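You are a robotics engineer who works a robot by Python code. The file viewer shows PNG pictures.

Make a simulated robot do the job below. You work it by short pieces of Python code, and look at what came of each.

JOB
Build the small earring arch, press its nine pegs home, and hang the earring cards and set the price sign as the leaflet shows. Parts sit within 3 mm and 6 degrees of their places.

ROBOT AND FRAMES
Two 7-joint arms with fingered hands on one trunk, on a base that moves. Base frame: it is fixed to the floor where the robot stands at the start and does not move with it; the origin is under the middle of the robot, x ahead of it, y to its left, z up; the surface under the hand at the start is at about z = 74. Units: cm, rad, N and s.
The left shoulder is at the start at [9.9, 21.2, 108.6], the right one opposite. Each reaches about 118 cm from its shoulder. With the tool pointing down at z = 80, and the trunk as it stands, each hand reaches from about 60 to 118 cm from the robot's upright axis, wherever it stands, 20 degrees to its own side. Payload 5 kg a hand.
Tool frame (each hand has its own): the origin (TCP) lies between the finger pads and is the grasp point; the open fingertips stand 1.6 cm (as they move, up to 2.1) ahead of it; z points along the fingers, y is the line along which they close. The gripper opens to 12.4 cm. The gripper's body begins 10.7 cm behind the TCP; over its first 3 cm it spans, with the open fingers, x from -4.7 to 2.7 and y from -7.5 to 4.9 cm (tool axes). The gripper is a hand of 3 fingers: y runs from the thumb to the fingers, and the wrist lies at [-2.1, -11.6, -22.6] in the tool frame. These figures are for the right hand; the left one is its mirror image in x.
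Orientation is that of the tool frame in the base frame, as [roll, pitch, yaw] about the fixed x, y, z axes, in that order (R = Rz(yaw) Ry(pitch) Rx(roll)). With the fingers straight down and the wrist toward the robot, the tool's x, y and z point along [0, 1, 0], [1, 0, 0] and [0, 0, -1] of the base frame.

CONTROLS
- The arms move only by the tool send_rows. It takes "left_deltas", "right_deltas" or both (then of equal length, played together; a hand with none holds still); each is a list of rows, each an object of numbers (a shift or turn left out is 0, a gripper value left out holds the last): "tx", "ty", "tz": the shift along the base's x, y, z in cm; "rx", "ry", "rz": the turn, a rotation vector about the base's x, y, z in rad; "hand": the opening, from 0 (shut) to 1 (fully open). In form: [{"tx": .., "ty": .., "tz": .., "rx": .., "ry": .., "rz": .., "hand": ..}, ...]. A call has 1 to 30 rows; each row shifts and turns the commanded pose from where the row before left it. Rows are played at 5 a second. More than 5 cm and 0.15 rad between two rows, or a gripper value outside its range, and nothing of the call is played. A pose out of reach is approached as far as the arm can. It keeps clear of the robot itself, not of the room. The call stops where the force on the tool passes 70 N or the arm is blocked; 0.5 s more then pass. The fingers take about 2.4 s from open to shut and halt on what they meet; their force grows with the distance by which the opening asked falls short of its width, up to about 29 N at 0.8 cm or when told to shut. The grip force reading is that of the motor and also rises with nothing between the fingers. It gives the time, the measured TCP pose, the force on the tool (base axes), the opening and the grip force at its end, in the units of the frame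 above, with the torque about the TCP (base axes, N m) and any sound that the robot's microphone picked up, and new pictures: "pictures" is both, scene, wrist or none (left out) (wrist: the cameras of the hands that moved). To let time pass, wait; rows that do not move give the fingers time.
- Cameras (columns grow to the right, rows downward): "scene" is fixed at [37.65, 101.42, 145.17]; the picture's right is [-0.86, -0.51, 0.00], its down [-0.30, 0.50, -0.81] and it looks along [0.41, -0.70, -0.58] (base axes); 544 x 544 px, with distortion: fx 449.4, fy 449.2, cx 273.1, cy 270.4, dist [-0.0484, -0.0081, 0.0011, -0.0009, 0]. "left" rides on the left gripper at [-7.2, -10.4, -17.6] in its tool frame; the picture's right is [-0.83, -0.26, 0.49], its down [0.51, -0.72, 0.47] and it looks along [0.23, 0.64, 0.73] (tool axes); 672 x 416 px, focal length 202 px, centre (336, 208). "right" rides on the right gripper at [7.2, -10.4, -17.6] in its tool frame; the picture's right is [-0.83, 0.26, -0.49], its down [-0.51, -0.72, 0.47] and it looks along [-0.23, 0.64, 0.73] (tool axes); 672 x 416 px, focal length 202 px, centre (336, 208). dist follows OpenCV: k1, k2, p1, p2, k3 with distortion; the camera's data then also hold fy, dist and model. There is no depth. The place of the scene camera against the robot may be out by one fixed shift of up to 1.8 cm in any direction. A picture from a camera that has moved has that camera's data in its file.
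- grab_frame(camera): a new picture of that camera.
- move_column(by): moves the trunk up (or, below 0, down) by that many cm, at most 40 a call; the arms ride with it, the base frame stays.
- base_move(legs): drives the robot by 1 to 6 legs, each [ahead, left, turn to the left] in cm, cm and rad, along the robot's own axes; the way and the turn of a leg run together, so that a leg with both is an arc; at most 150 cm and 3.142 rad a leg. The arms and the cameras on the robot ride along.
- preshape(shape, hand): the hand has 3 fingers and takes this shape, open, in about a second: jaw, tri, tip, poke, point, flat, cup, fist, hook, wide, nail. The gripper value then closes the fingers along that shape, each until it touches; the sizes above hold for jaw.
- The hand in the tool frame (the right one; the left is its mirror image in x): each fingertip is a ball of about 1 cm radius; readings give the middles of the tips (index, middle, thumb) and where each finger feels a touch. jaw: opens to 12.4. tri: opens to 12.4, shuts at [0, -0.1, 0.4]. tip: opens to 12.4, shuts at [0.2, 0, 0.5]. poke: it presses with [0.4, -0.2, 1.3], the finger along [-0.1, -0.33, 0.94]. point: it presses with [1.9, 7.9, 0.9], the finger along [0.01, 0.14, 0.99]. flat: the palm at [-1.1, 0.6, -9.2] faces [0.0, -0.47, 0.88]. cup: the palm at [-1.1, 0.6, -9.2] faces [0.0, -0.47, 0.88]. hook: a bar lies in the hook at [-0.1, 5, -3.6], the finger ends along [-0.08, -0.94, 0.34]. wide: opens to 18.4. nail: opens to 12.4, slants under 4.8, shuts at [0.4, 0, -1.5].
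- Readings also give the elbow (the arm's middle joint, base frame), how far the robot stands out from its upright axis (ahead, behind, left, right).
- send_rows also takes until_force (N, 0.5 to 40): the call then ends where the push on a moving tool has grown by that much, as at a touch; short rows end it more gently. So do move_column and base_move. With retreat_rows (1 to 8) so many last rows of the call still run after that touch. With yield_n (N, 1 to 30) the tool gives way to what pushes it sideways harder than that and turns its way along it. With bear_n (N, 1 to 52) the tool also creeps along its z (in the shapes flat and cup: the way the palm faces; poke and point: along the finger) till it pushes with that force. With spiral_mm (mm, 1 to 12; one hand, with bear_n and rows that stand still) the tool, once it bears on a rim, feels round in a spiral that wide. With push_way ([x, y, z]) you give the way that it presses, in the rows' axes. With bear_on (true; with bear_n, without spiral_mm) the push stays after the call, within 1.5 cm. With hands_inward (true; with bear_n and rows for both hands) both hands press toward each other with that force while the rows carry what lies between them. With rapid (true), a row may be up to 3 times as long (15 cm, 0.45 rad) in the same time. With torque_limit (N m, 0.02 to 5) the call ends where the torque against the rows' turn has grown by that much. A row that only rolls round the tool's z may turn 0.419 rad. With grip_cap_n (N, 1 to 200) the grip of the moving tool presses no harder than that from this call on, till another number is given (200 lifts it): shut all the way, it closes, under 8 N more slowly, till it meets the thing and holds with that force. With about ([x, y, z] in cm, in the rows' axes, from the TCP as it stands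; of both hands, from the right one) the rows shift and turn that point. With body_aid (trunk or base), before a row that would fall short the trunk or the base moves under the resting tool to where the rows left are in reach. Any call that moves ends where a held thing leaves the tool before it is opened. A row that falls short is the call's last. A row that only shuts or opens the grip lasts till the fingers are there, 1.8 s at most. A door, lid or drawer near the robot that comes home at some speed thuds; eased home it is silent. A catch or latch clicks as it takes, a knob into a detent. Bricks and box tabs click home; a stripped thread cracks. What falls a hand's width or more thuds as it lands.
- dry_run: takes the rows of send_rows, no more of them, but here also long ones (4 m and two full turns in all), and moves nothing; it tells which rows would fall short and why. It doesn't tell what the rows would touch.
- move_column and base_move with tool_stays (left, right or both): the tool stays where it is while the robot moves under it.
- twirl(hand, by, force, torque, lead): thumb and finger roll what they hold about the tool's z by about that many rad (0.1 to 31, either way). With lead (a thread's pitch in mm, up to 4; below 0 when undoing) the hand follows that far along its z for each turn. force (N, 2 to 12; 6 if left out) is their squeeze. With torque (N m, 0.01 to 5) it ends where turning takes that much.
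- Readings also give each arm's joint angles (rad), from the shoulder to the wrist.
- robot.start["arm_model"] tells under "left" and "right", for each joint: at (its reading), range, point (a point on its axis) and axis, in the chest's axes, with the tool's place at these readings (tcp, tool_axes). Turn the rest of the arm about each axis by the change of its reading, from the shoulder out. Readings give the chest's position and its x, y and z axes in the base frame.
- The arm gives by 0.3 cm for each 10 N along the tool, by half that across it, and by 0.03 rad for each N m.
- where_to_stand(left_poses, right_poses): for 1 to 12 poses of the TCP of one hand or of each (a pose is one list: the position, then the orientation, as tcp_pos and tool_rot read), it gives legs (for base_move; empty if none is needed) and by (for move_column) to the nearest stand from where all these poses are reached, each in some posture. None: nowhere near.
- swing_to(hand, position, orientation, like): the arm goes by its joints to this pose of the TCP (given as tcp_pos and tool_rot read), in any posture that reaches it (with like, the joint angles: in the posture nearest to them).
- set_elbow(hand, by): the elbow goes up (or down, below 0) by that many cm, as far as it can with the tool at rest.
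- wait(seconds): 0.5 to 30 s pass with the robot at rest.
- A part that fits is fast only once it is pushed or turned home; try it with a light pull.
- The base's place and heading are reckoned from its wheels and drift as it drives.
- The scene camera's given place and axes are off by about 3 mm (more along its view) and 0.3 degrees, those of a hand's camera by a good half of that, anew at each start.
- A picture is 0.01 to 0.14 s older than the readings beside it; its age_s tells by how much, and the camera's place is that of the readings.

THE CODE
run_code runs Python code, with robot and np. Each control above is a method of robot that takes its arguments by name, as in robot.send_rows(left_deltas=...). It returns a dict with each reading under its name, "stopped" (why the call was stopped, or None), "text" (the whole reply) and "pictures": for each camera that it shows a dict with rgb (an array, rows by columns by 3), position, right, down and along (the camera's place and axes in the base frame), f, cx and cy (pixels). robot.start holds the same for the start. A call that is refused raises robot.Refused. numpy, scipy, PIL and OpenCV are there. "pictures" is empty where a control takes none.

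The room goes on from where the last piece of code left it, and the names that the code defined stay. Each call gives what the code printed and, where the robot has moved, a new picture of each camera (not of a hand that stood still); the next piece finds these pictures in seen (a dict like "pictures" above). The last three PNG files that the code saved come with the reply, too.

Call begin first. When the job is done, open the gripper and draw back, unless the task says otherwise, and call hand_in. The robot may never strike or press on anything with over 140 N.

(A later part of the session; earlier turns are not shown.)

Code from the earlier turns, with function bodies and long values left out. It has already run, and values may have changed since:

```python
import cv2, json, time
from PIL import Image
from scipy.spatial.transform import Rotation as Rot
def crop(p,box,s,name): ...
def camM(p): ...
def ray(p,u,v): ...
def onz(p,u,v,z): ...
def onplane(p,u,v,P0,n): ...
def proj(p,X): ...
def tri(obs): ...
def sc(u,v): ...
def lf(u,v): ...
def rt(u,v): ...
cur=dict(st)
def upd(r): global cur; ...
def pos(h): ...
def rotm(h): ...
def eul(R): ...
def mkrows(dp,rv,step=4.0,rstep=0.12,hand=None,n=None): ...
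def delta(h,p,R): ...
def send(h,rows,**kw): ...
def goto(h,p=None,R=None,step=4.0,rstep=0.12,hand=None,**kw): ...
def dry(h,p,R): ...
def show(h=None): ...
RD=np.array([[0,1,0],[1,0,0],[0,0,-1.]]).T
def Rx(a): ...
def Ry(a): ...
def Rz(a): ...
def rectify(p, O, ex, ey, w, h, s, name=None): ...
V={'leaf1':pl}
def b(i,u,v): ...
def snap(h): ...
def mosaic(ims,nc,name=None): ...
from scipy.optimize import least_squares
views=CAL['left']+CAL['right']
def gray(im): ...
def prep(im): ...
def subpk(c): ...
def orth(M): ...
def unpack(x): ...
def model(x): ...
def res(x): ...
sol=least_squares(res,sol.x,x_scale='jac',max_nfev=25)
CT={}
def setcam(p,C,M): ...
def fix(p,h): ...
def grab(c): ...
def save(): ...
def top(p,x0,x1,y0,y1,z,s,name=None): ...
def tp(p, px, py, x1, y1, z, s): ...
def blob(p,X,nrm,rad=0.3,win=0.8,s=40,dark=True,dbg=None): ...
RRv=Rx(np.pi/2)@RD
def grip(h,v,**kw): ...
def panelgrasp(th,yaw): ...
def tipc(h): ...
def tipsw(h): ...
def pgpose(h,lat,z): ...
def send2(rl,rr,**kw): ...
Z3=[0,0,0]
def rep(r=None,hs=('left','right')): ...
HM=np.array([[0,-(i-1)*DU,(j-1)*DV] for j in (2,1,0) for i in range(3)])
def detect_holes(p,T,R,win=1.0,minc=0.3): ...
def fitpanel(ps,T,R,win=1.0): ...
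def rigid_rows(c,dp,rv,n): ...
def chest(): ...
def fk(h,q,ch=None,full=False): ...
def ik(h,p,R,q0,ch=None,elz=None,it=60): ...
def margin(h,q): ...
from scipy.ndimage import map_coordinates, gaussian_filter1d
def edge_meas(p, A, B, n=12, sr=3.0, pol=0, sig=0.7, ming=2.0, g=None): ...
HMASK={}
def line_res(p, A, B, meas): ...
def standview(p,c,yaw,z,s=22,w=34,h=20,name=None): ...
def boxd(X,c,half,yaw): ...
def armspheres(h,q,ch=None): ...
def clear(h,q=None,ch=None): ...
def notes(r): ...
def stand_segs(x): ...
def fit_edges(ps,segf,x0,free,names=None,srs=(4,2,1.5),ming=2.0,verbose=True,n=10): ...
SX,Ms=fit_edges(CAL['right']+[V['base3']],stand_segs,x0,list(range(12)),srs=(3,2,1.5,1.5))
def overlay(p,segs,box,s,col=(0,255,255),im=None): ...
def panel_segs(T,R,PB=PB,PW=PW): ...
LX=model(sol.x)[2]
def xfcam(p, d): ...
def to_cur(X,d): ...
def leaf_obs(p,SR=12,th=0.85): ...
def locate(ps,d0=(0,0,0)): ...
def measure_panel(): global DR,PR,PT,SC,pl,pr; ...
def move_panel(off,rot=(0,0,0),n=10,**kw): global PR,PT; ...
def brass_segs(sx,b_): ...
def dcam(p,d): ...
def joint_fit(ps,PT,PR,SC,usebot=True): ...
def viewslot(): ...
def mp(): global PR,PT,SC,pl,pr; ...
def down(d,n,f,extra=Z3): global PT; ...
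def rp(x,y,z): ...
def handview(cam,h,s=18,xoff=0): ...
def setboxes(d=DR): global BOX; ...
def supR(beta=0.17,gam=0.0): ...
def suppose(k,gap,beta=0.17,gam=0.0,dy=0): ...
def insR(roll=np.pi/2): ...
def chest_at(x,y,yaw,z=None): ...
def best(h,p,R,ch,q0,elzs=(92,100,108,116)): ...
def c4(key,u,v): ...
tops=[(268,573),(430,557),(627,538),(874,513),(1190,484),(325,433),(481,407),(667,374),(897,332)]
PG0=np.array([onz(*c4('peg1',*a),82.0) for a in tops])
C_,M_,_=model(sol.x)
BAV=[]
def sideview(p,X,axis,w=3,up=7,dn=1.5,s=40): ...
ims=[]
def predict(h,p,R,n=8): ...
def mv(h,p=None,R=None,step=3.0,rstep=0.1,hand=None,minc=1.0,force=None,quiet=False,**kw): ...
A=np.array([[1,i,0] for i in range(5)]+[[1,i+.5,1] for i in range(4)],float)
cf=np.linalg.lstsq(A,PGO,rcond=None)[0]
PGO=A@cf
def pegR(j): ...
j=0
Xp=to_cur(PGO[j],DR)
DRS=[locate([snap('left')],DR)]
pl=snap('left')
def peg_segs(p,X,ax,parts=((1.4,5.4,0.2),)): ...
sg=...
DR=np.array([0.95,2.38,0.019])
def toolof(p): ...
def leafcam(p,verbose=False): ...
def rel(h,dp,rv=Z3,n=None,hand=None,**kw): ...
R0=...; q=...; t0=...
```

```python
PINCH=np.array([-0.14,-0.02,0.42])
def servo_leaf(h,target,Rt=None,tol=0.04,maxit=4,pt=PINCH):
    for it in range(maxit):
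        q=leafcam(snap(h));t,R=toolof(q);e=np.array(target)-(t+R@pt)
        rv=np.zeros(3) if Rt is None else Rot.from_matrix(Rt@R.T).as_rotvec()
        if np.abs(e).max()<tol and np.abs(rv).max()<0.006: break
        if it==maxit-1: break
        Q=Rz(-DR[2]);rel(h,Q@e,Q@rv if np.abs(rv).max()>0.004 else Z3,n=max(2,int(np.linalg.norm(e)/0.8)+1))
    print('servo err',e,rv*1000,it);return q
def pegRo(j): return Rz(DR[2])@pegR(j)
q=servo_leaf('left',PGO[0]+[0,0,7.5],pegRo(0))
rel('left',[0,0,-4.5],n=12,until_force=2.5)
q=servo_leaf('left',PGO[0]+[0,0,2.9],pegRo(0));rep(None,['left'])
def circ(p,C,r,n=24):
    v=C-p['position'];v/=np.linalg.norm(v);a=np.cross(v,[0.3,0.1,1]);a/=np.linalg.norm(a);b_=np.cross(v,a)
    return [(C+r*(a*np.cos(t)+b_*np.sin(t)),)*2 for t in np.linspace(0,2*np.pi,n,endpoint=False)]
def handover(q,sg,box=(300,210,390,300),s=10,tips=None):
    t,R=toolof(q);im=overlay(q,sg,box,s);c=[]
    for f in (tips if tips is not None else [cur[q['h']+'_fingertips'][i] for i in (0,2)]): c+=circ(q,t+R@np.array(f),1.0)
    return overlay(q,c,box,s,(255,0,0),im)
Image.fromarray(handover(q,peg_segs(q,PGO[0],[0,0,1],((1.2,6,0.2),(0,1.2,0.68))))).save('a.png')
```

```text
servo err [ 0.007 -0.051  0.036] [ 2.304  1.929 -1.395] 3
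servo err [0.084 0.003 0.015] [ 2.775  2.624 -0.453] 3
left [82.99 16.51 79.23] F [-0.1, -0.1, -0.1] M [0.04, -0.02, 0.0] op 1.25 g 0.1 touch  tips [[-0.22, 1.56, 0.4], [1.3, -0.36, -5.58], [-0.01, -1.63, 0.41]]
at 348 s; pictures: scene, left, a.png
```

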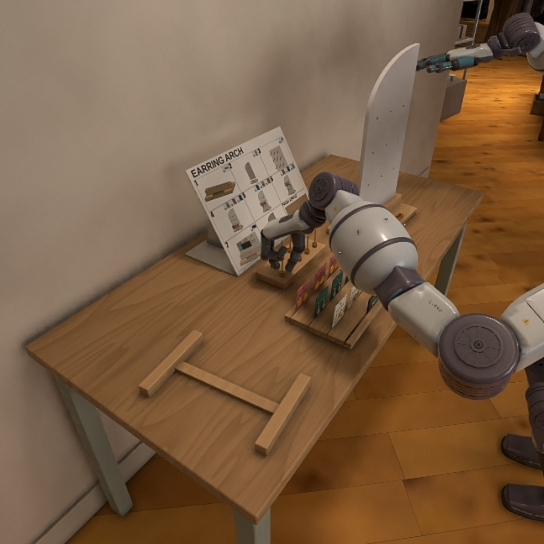

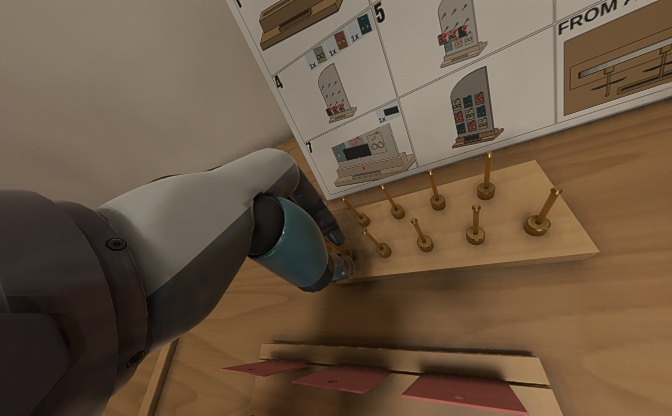

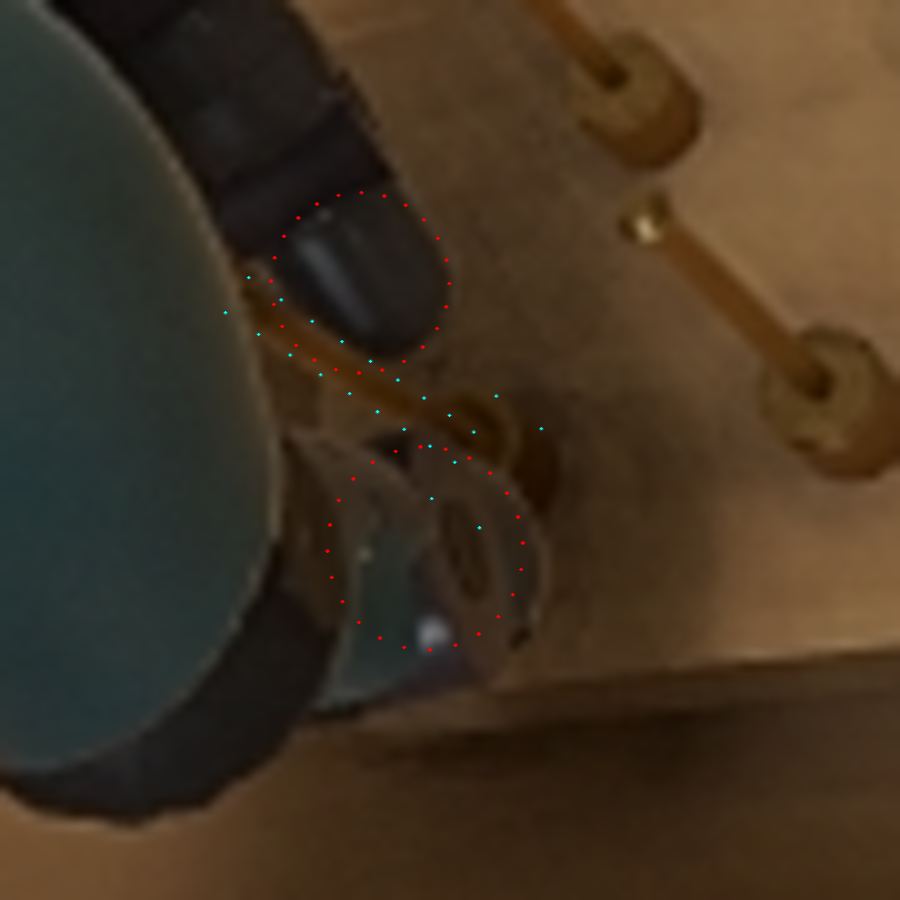

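```python
rel('left',Rz(-DR[2])@np.array([0.06,0,-0.78]),n=4,until_force=2.5)
q=leafcam(snap('left'));t,R=toolof(q);print(R.T@(PGO[0]-t))
r=send('left',[dict(hand=0.06),dict(hand=0.03),dict(hand=0.0),{},{}]);rep(r,['left'])
q=leafcam(snap('left'));a=handover(q,peg_segs(q,PGO[0],[0,0,1],((1.2,6,0.2),(0,1.2,0.68))));t,R=toolof(q);print(R.T@(PGO[0]-t))
PEG_T=R.T@(PGO[0]-t);PEG_A=R.T@np.array([0,0,1.])
r=send('left',mkrows([0,0,2],Z3,n=8)+[{},{}]);rep(r,['left'])
r=rel('left',[0,0,6],n=6);rep(r,['left'])
q=snap('left');t,R=toolof(q);b_=handover(q,peg_segs(q,t+R@PEG_T,R@PEG_A,((1.2,6,0.2),(0,1.2,0.68))))
mosaic([a,b_],2,'a.png');
```

```text
[-0.14   0.034  2.651]
left [82.99 16.37 78.65] F [-1.5, -2.5, -0.1] M [-0.07, -0.02, 0.02] op 0.38 g 28.7 touch [None, [0.6, 1.6, -3.52], None] tips [[-0.62, 0.26, 0.16], [1.34, -0.37, -7.07], [0.43, -0.32, -0.03]]
[-0.013  0.045  2.696]
STOP stopped in row 4 (left hand): the held thing left the tool; the commanded pose is now the measured one
left [83.1  16.37 79.25] F [-1.1, -1.3, 0.6] M [-0.05, 0.03, -0.01] op 0.27 g 29.4 touch [None, [1.17, 1.33, -3.35], None] tips [[-0.7, -0.18, -0.03], [1.31, -0.27, -7.12], [0.78, 0.04, -0.1]]
left [82.91 16.43 85.14] F [-0.9, 0.2, 0.1] M [-0.02, -0.02, 0.01] op 0.03 g 28.8 touch None tips [[-0.49, 0.08, 0.36], [1.23, -0.39, -5.8], [0.9, -0.25, 0.07]]
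at 356 s; pictures: scene, left, a.png
```

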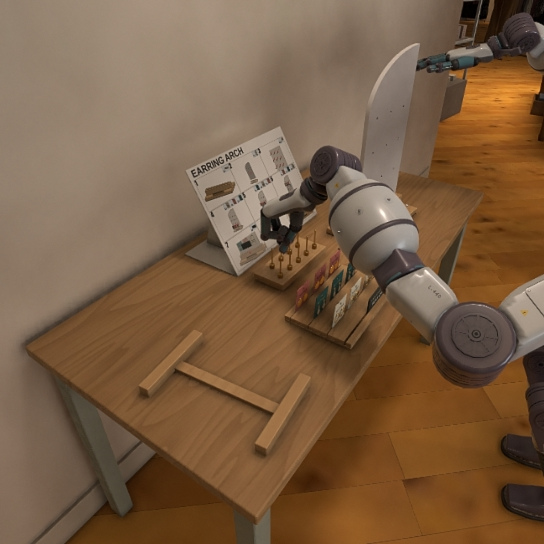

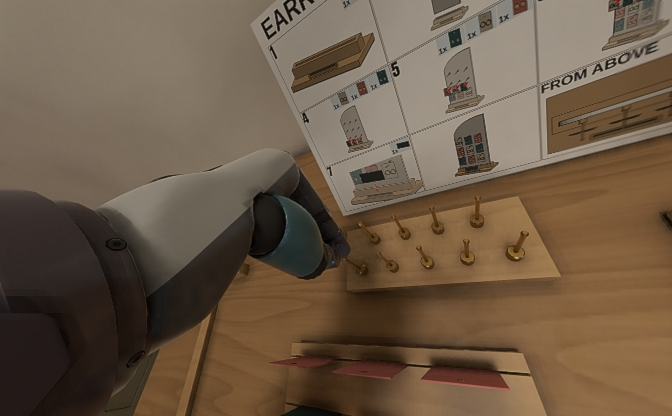

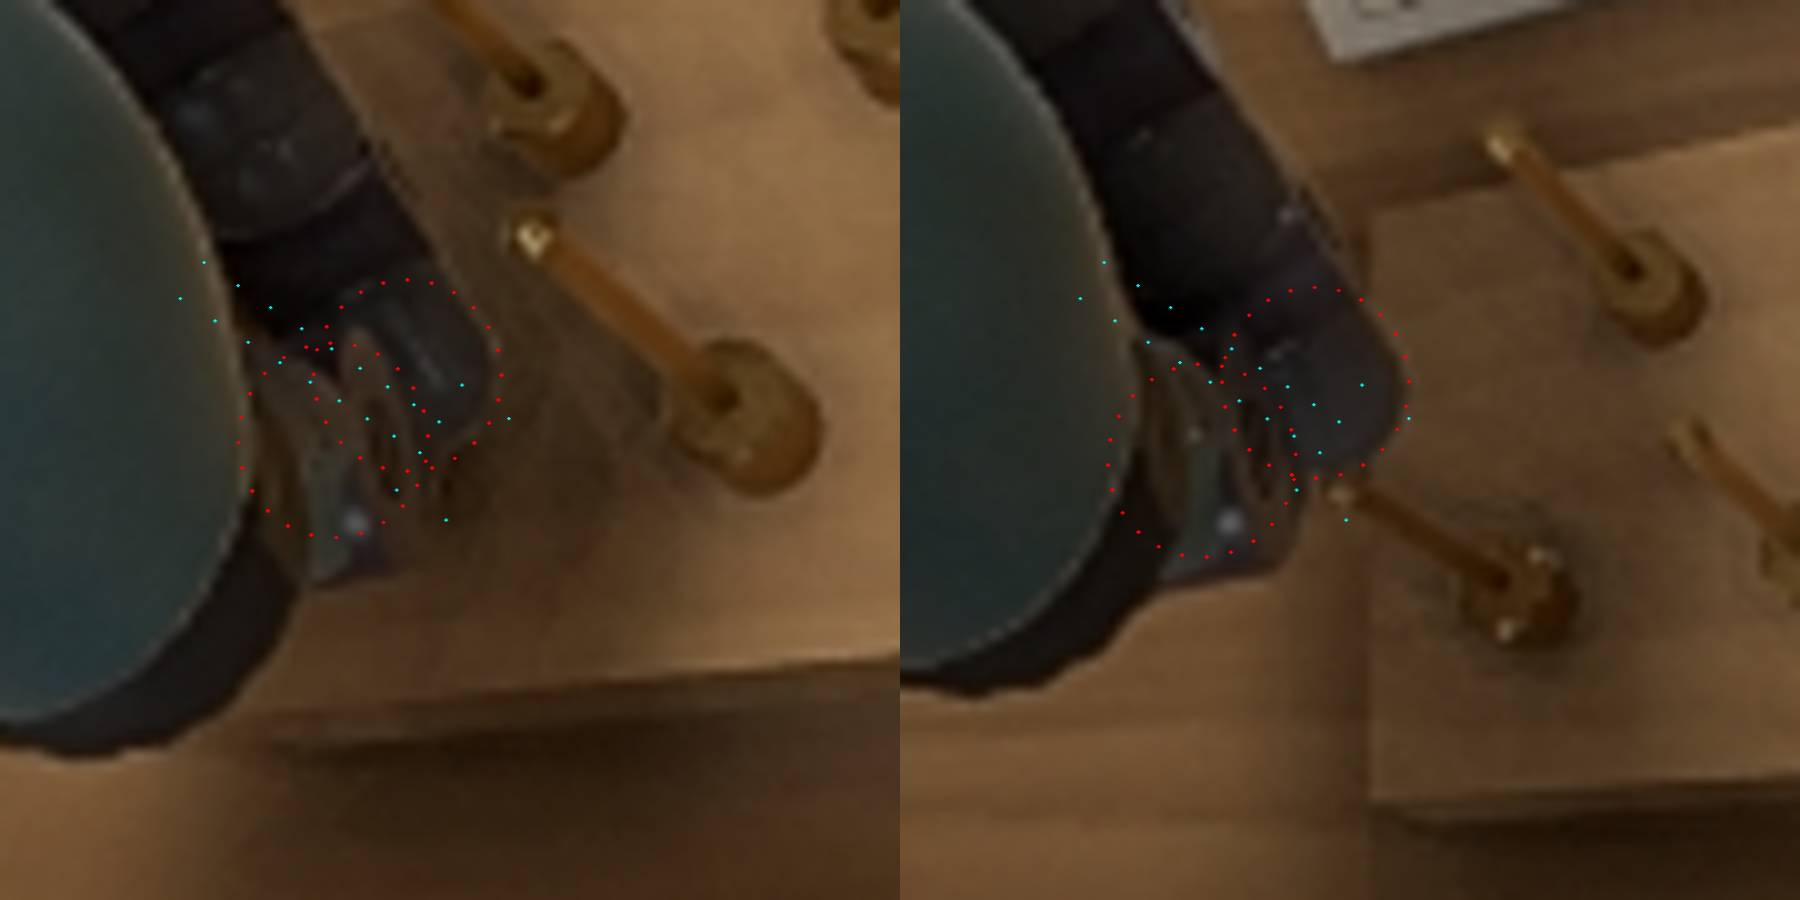

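```python
rel('left',[0,0,3],n=3)
for shp in ('tri','jaw'):
    upd(robot.preshape(shape=shp,hand='left'));upd(robot.wait(seconds=0.5))
    for o in (0.3,0.2,0.12,0.06):
        grip('left',o);upd(robot.wait(seconds=1));print(shp,o,cur['left_opening'],cur['left_fingertips'])
grip('left',0.25)
q=leafcam(snap('left'),True)
PGC=PGO.mean(0);PGL=PGO-PGC
def pegs_at(x): return PGC+[x[0],x[1],0]+PGL@Rz(x[2]).T
def ridge(p,X,ax,ts,sr=0.8):
    # lateral offsets (cm) of the dark/bright rod from the model axis; returns pixel points
    out=[];ax=np.array(ax,float)
    e=np.cross(X+ax*np.mean(ts)-p['position'],ax);e/=np.linalg.norm(e)
    ss=np.arange(-sr-0.6,sr+0.601,0.02);im=p['rgb'].astype(np.float32)
    P3=X+np.linspace(ts[0],ts[1],12)[:,None,None]*ax+ss[None,:,None]*e
    uv=proj(p,P3.reshape(-1,3))
    if uv[:,0].min()<1 or uv[:,0].max()>670 or uv[:,1].min()<1 or uv[:,1].max()>414: return None
    if HMASK[p['h']][uv[:,1].astype(int),uv[:,0].astype(int)].mean()>0.05: return None
    pr_=np.log(map_coordinates(im[...,2],[uv[:,1],uv[:,0]],order=1).reshape(12,-1).mean(0)+8)
    k=np.concatenate([np.ones(10)/20,np.zeros(6),-np.ones(15)/15,np.zeros(6),np.ones(10)/20])
    sc=np.convolve(pr_,k,'same');sc[np.abs(ss)>sr]=-9;i=sc.argmax()
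    if sc[i]<0.12 or abs(ss[i])>sr-0.03: return None
    w=np.clip(sc-0.7*sc[i],0,None)*(np.abs(ss-ss[i])<0.25);s0=(w*ss).sum()/w.sum()
    return proj(p,X+ax*np.mean(ts)+e*s0)[0]
def fit_block(qs,x0,left,srs=(0.9,0.5,0.3)):
    x=np.array(x0,float);up=np.array([0,0,1.])
    for sr in srs:
        Xs=pegs_at(x);ob=[]
        for q in qs:
            for k in left:
                for ts in ((2.0,3.6),(3.6,5.3)):
                    uv=ridge(q,Xs[k],up,ts,sr)
                    if uv is not None: ob.append((q,k,np.mean(ts),uv))
        f=lambda x:np.concatenate([line_res(q,pegs_at(x)[k]+up*t,pegs_at(x)[k]+up*(t+1),[(0,*uv,1)]) for q,k,t,uv in ob]+[(x-x0)*np.array([.1,.1,1])])
        s_=least_squares(f,x,loss='cauchy',f_scale=0.3);x=s_.x
    print('block',x,'n',len(ob),'med',np.median(np.abs(s_.fun)).round(2));return x
BL_=fit_block([q],np.zeros(3),range(9))
sg=[]
for X_ in pegs_at(BL_): sg+=peg_segs(q,X_,[0,0,1],((1.2,6,0.2),(0,1.2,0.68)))
Image.fromarray(overlay(q,sg,(310,190,560,330),6)).save('a.png')
```

```text
tri 0.3 3.7 [[-1.15, 2.86, 0.56], [1.18, 2.84, 0.51], [-0.08, -3.01, 0.37]]
tri 0.2 2.5 [[-1.15, 2.22, 0.45], [1.19, 2.21, 0.54], [-0.01, -2.32, 0.38]]
tri 0.12 1.39 [[-1.2, 1.66, 0.47], [1.11, 1.73, 0.46], [-0.05, -1.84, 0.44]]
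tri 0.06 0.77 [[-1.19, 1.35, 0.52], [1.26, 1.37, 0.4], [0.05, -1.33, 0.26]]
jaw 0.3 3.57 [[-0.85, 2.79, 0.39], [1.54, 2.82, 0.47], [0.04, -2.82, 0.39]]
jaw 0.2 2.46 [[-0.92, 2.25, 0.59], [1.62, 2.22, 0.46], [0.01, -2.23, 0.46]]
jaw 0.12 1.43 [[-0.84, 1.68, 0.52], [1.63, 1.73, 0.51], [-0.06, -1.86, 0.36]]
jaw 0.06 0.81 [[-0.88, 1.31, 0.48], [1.57, 1.3, 0.52], [-0.02, -1.48, 0.31]]
leaf n 56 med 0.06 [0.053 0.124 0.044] [ 0.8    0.217 -0.314]
block [-0.103  0.712 -0.009] n 17 med 0.11
at 384 s; pictures: scene, left, a.png
```

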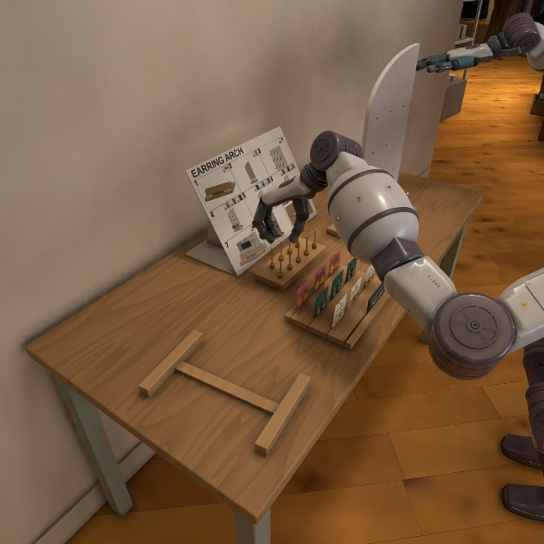

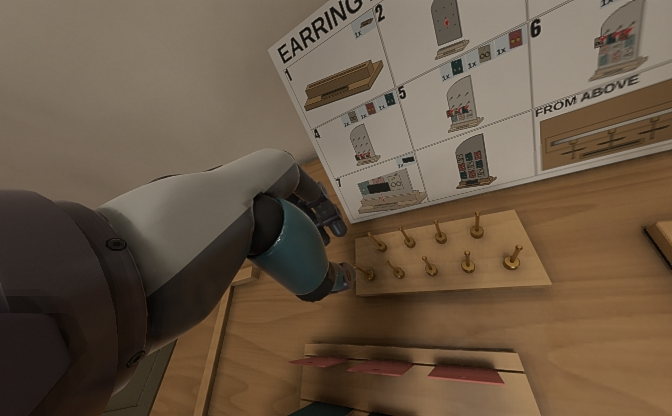

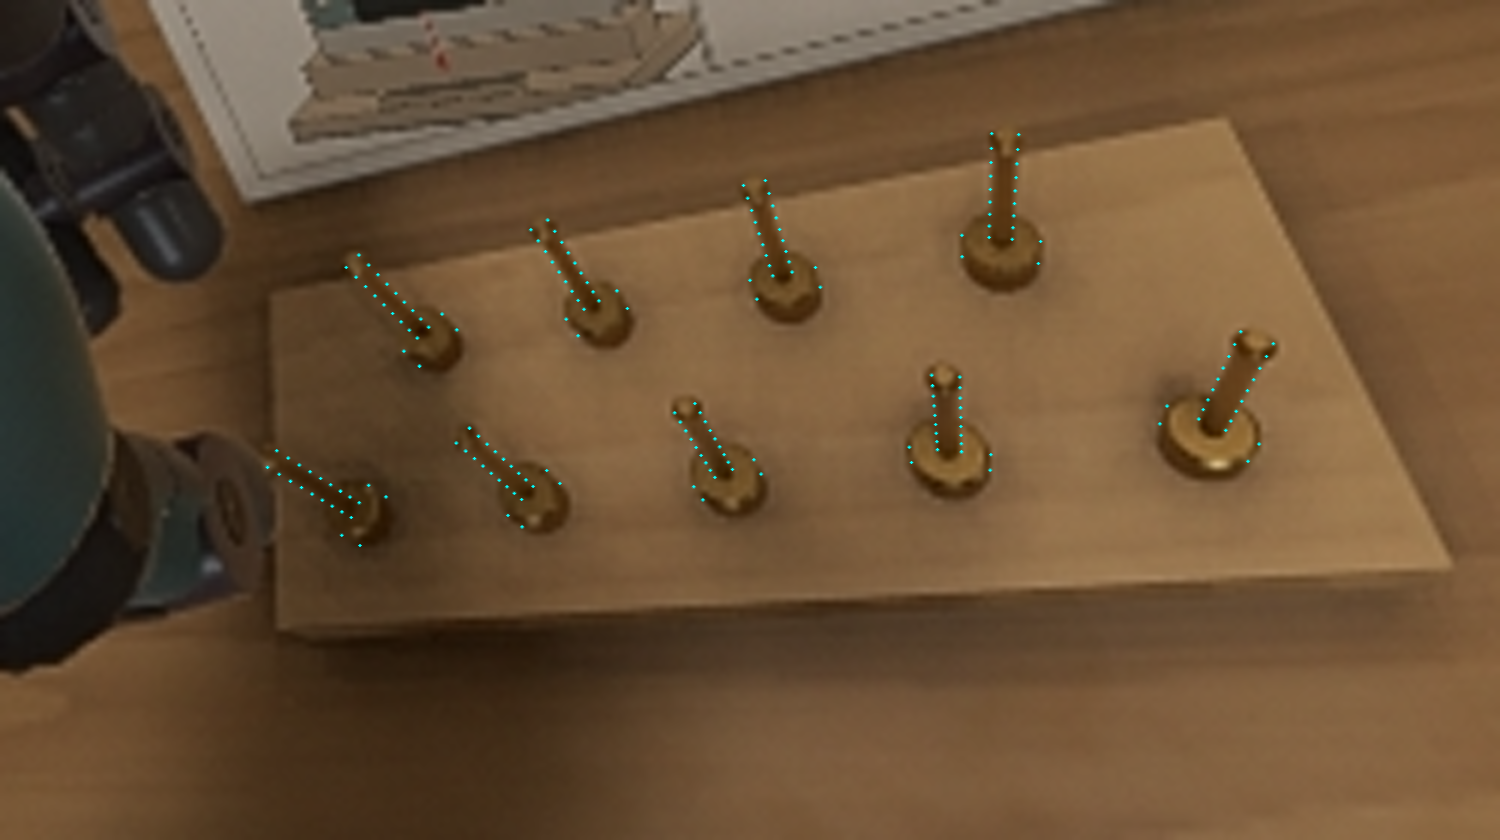

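```python
upd(robot.preshape(shape='tri',hand='left'));upd(robot.wait(seconds=0.5));grip('left',0.17)
PINCH=np.array([0,0.2,0.45])
Xp=pegs_at(BL_)[0]
q=servo_leaf('left',Xp+[0,0,7.5],pegRo(0),pt=PINCH,tol=0.1)
rel('left',[0,0,-5.3],n=12,until_force=2.5)
q=servo_leaf('left',Xp+[0,0,2.2],pegRo(0),pt=PINCH,tol=0.06);rep(None,['left'])
r=send('left',mkrows([0,0,-1.5],Z3,n=15),until_force=1.5);rep(r,['left'])
q=leafcam(snap('left'));t,R=toolof(q);print(R.T@(Xp-t))
Image.fromarray(handover(q,peg_segs(q,Xp,[0,0,1],((1.2,6,0.2),(0,1.2,0.68))),tips=cur['left_fingertips'])).save('a.png')
```

```text
servo err [ 0.089 -0.043  0.005] [ 2.514  0.54  -1.474] 1
servo err [0.027 0.018 0.052] [4.267 1.795 1.004] 1
left [82.84 16.92 78.67] F [0.4, -0.6, 0.2] M [-0.01, 0.0, 0.02] op 2.08 g 0.1 touch  tips [[-1.17, 1.97, 0.45], [1.24, 1.96, 0.51], [0.02, -2.08, 0.34]]
STOP stopped in row 11 (left hand): the force on the tool changed by as much as was asked; the commanded pose now lies on the row's line, as far along as the tool got
left [82.97 17.08 77.94] F [-0.6, -1.1, -0.2] M [0.02, 0.0, 0.0] op 2.08 g 0.1 touch [[-1.37, 2.12, 1.6], None, None] tips [[-1.17, 1.97, 0.45], [1.24, 1.96, 0.51], [-0.02, -2.08, 0.41]]
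[0.003 0.18  1.751]
at 398 s; pictures: scene, left, a.png
```

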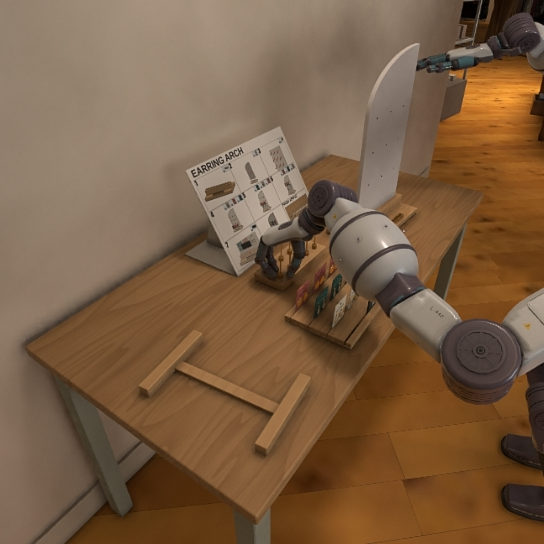

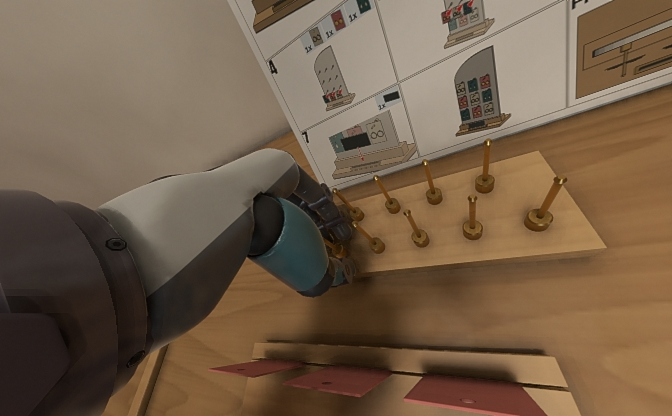

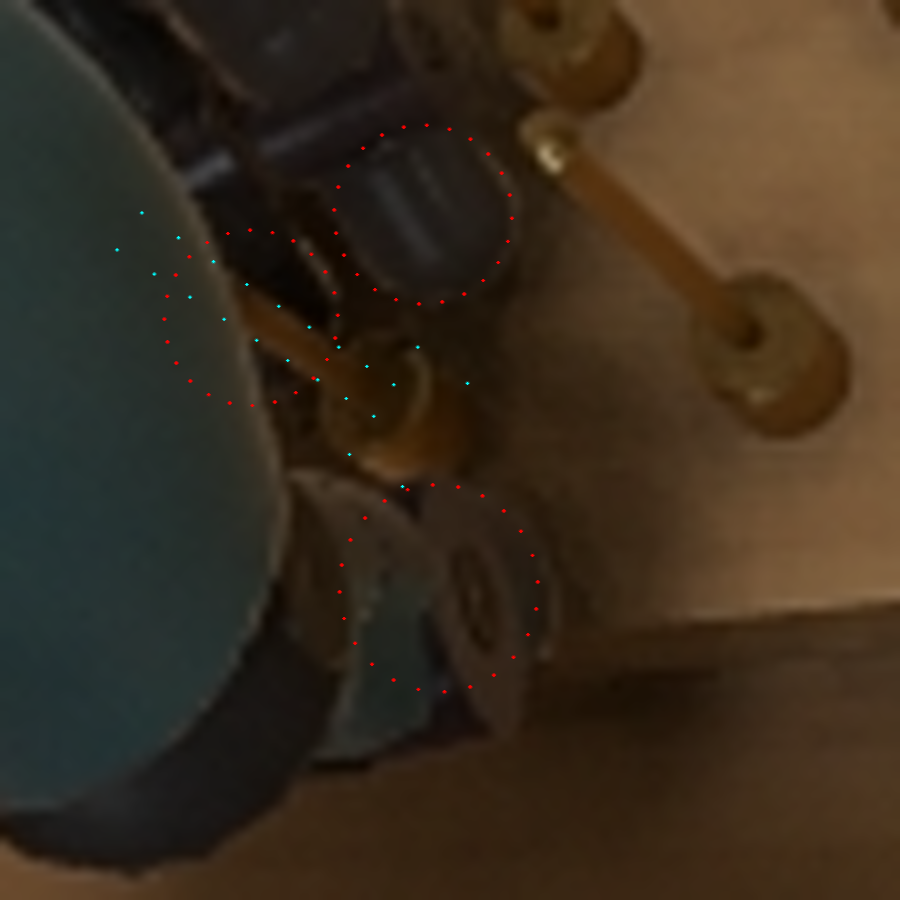

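```python
r=send('left',[dict(hand=0.0),{},{},{},{}],grip_cap_n=8);rep(r,['left']);notes(r)
r=upd(robot.wait(seconds=1));rep(r,['left'])
q=leafcam(snap('left'));t,R=toolof(q);print(R.T@(Xp-t));PEG_T=R.T@(Xp-t);PEG_A=R.T@np.array([0,0,1.])
a=handover(q,peg_segs(q,Xp,[0,0,1],((1.2,6,0.2),(0,1.2,0.68))),tips=cur['left_fingertips'])
r=send('left',mkrows([0,0,1.6],Z3,n=8)+[{},{}]);rep(r,['left'])
q=snap('left');t,R=toolof(q);b_=handover(q,peg_segs(q,t+R@PEG_T,R@PEG_A,((1.2,6,0.2),(0,1.2,0.68))),tips=cur['left_fingertips'])
mosaic([a,b_],2,'a.png');
```

```text
left [82.97 17.08 77.93] F [-0.4, 0.1, 0.5] M [-0.01, 0.02, 0.02] op 0.37 g 7.7 touch [[-0.46, 0.5, 0.46], [0.69, 0.62, 0.53], [0.22, -0.48, 0.54]] tips [[-1.22, 0.81, 0.5], [1.24, 1.11, 0.47], [-0.07, -1.26, 0.23]]
left [82.97 17.08 77.94] F [-0.2, -0.3, 0.7] M [-0.04, 0.01, 0.0] op 0.26 g 8.8 touch [[-0.43, 0.56, 0.48], [0.73, 0.55, 0.52], [0.25, -0.5, 0.57]] tips [[-1.22, 0.81, 0.5], [1.24, 1.11, 0.47], [-0.07, -1.26, 0.23]]
[0.005 0.191 1.76 ]
left [83.   16.95 79.43] F [0.6, 0.5, -0.2] M [-0.03, 0.05, 0.0] op 0.26 g 7.9 touch [[-0.48, 0.52, 0.52], [0.66, 0.67, 0.53], [0.19, -0.53, 0.61]] tips [[-1.22, 0.81, 0.5], [1.24, 1.11, 0.47], [-0.07, -1.26, 0.23]]
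at 404 s; pictures: scene, left, a.png
```

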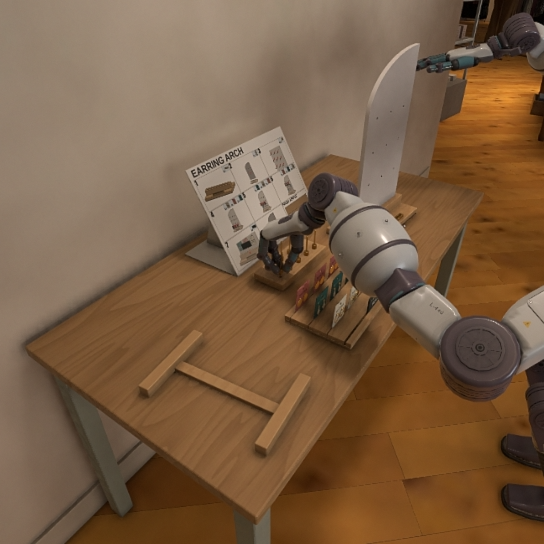

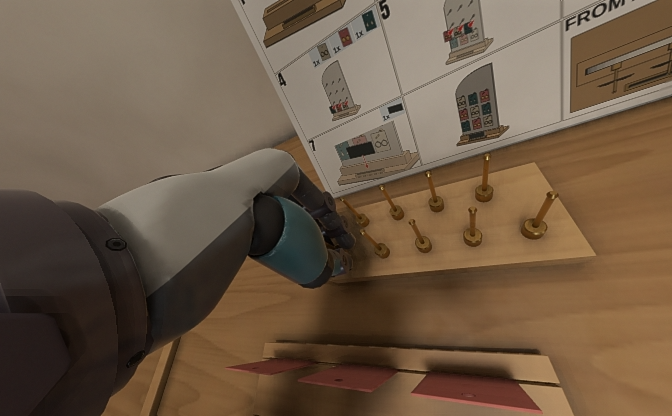

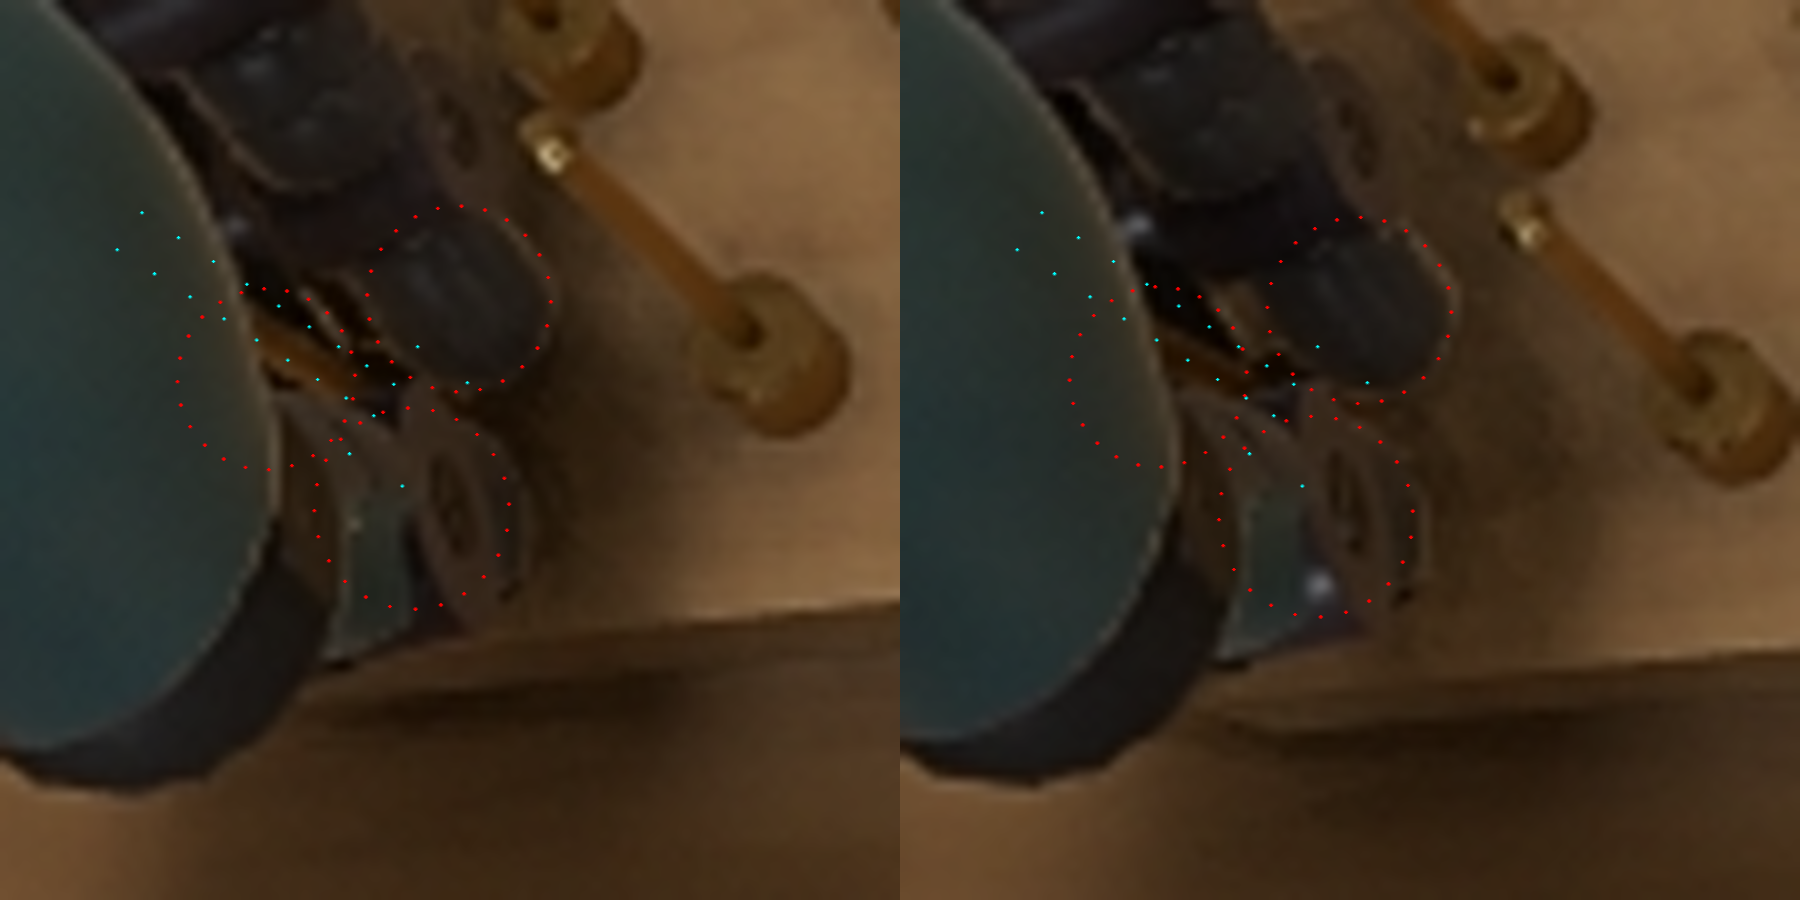

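```python
r=rel('left',[0,0,6],n=6);rep(r,['left'])
PYAW=SX[3]-DR[2];PR=Rz(PYAW);PT=to_cur(SX[:3],DR)+PR@np.array([-0.6,0,20.15]);print(PT,PYAW)
def pf(x,y,z): return PT+PR@np.array([x,y,z],float)
def topf(X): return (np.array(X)-PT)@PR
mv('left',[76,14,102],Rz(-0.1)@Ry(-0.3)@RD)
print(cur['left_elbow']);
r=upd(robot.set_elbow(hand='left',by=float(110-cur['left_elbow'][2])));notes(r)
mv('left',pf(-10,22,6),insR(0.9))
RV=Rz(PYAW)@RRv
mv('right',pf(-2,-22,5),RV)
show();rep(r,['left'])
```

```text
left [82.87 16.92 85.46] F [-0.4, 0.2, -0.2] M [-0.02, -0.01, 0.0] op 0.14 g 8.5 touch [[-0.52, 0.52, 0.54], [0.76, 0.57, 0.64], [0.2, -0.51, 0.56]] tips [[-1.17, 0.7, 0.53], [1.22, 1.05, 0.52], [0.01, -1.23, 0.34]]
[ 71.977 -24.967  99.701] -0.1702913547759909
left at [ 76.02  14.06 102.08] clr ('leaflet', 21.2, 15) el [31.96, 45.96, 98.66] mj 0.47
[31.96, 45.96, 98.66]
left at [ 65.71  -1.71 105.47] clr ('cards', 9.9, 13) el [22.18, 50.27, 96.65] mj 0.15
right at [ 66.33 -46.21 104.66] clr ('panel', 18.0, 15) el [9.21, -80.69, 102.96] mj -0.02
left [ 65.72  -1.47 105.57] [1.577, -0.903, 1.396] F [1.1, -0.3, -0.2] M [0.0, -0.02, 0.05] open 0.27 grip 8.1 q [1.475, 1.03, -1.14, 2.36, -1.021, -0.464, 1.122] el [22.26, 49.95, 96.37]
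right [ 66.33 -46.21 104.66] [2.932, -1.568, 1.616] F [-0.3, -0.4, 0.1] M [0.06, 0.0, -0.04] open 0.02 grip 0.1 q [2.838, 1.902, -2.321, 2.091, 2.878, -0.354, 0.037] el [9.21, -80.69, 102.96]
left [ 65.72  -1.47 105.57] F [1.1, -0.3, -0.2] M [0.0, -0.02, 0.05] op 0.27 g 8.1 touch [[-0.54, 0.55, 0.52], [0.67, 0.58, 0.58], [0.06, -0.36, 0.61]] tips [[-1.15, 0.66, 0.53], [1.26, 1.0, 0.48], [-0.12, -1.33, 0.33]]
at 418 s; pictures: scene, right, left
```

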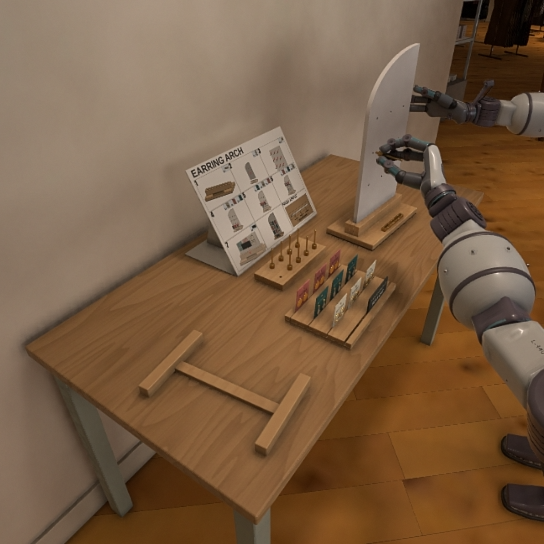

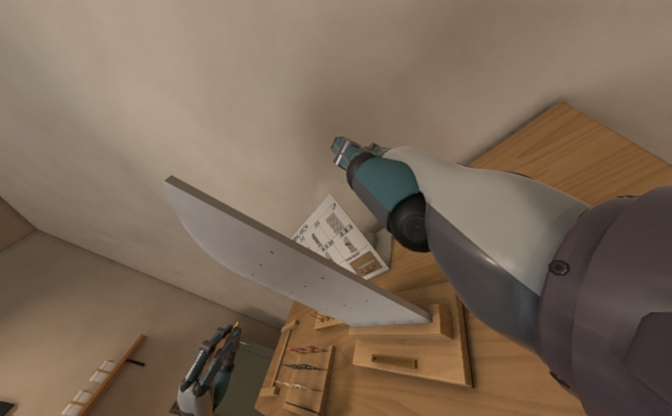

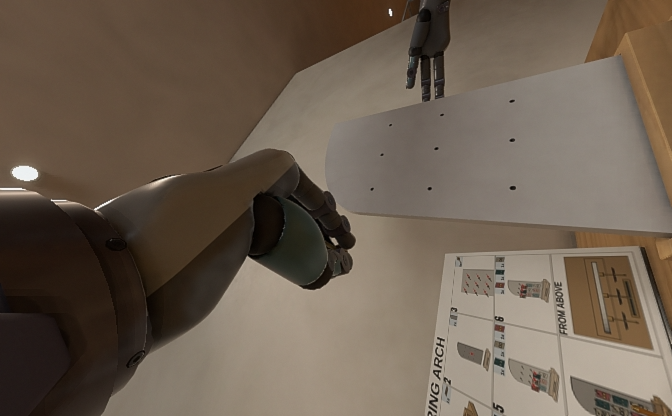

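```python
RVW=Rz(PYAW)@Rx(0.8)@RD
mv('right',pf(1,-22,-2),RVW);mv('right',pf(1,-18,-3),RVW)
mv('left',pf(-10,-4,5),insR(0.3));show()
pl=snap('left');pr=grab('right')
def pegview(p,q,X,ax,s=60,w=6,up=7.5,dn=2.5):
    t,R=toolof(q);return sideview(p,t+R@X,R@ax,w=w,up=up,dn=dn,s=s)
a=pegview(pr,pl,PEG_T,PEG_A)
mv('left',pf(-10,-4,5),insR(1.6));show('left')
pl2=snap('left');pr2=grab('right');b_=pegview(pr2,pl2,PEG_T,PEG_A)
mosaic([a,b_,pegview(pl2,pl2,PEG_T,PEG_A)],3,'a.png');
```

```text
right at [ 69.12 -46.79  97.73] clr ('panel', 15.3, 15) el [14.78, -81.96, 112.88] mj 0.4
right at [ 69.95 -42.8   96.71] clr ('panel', 11.2, 15) el [17.77, -81.42, 112.96] mj 0.37
left at [ 61.5  -27.48 104.83] clr ('table', 10.1, 9) el [34.05, 21.89, 76.98] mj 0.29
left [ 61.5  -27.48 104.83] [1.572, -0.304, 1.401] F [-0.4, 0.7, -0.6] M [-0.03, -0.01, -0.01] open 0.24 grip 8.3 q [1.267, 0.279, -1.265, 2.225, -1.19, -0.942, 1.037] el [34.05, 21.89, 76.98]
right [ 70.07 -42.76  96.65] [-3.14, -0.801, 1.395] F [-0.1, 0.2, -0.2] M [-0.02, 0.02, 0.04] open 0.02 grip 0.0 q [2.091, 1.651, -1.548, 2.143, 1.48, -0.546, 1.126] el [17.77, -81.42, 112.96]
left at [ 61.2  -27.19 104.52] clr ('panel', 18.3, 15) el [47.16, 32.1, 108.06] mj 0.14
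left [ 61.2  -27.19 104.52] [-1.414, -1.547, -1.899] F [0.7, -0.9, 0.2] M [0.0, -0.02, 0.01] open 0.2 grip 8.0 q [2.059, 0.459, -1.649, 2.375, -0.154, -0.967, -0.005] el [47.16, 32.1, 108.06]
at 427 s; pictures: scene, right, left, a.png
```

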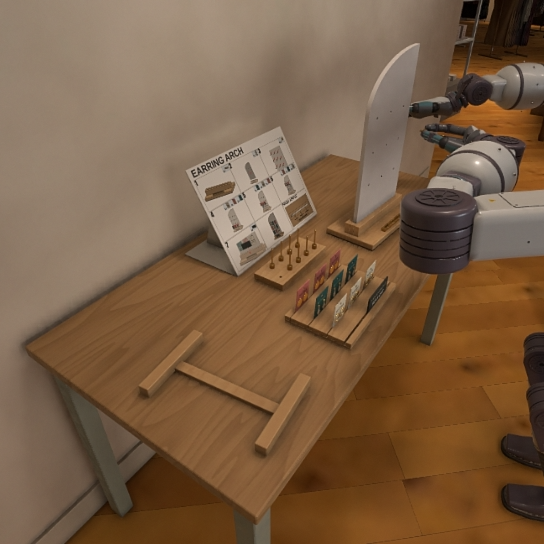

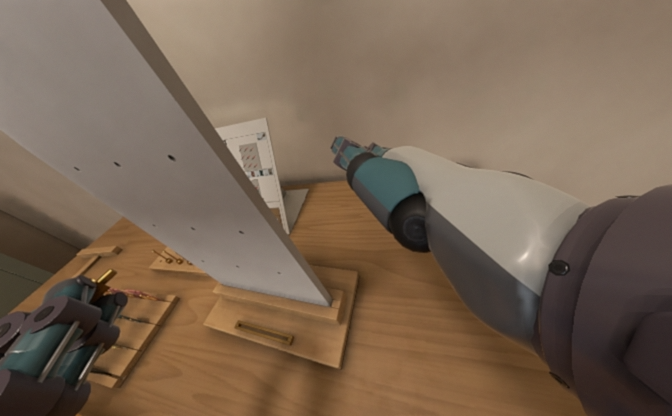

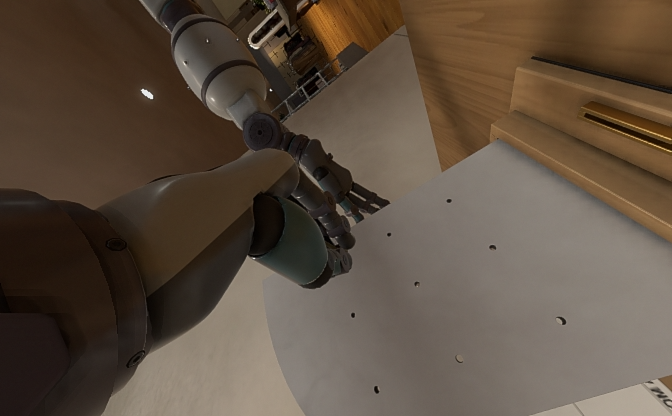

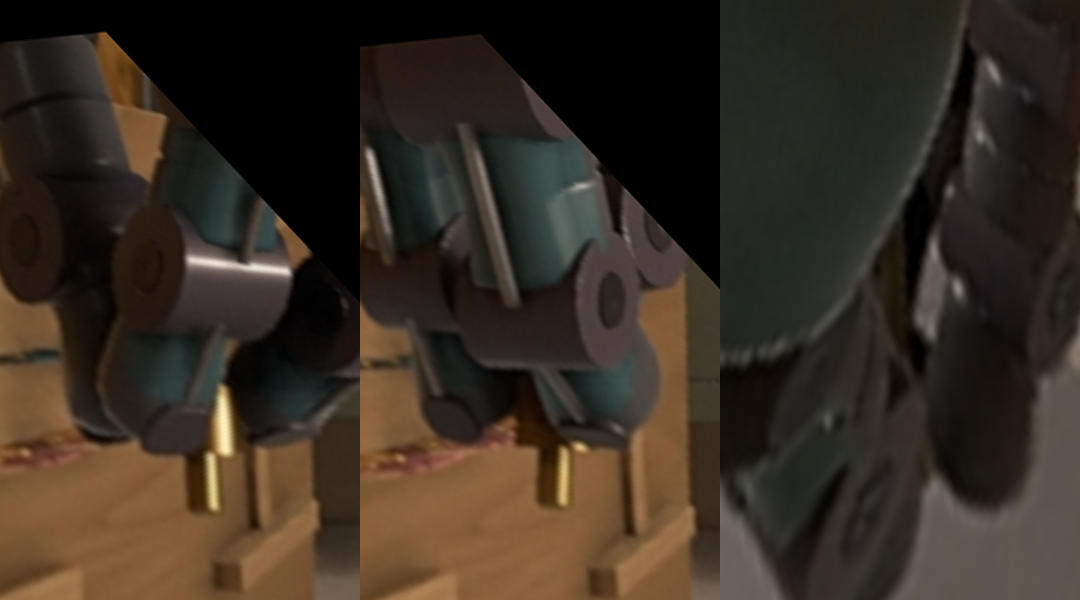

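```python
def patch(p,X,R,w=1.0,s=50):
    return rectify(p,X+R[:,1]*w+R[:,2]*w,-R[:,1],-R[:,2],2*w,2*w,s)
ims=[]
for p in (pl,pl2,pr2):
    for k in range(9): ims.append(patch(p,PT+PR@HM[k],PR,w=1.5,s=60))
mosaic(ims,9,'a.png');print(topf(pl2['position']),topf(pr2['position']))
```

```text
[-27.812   6.674  -2.16 ] [ -9.407 -25.342  14.524]
at 427 s; pictures: a.png
```

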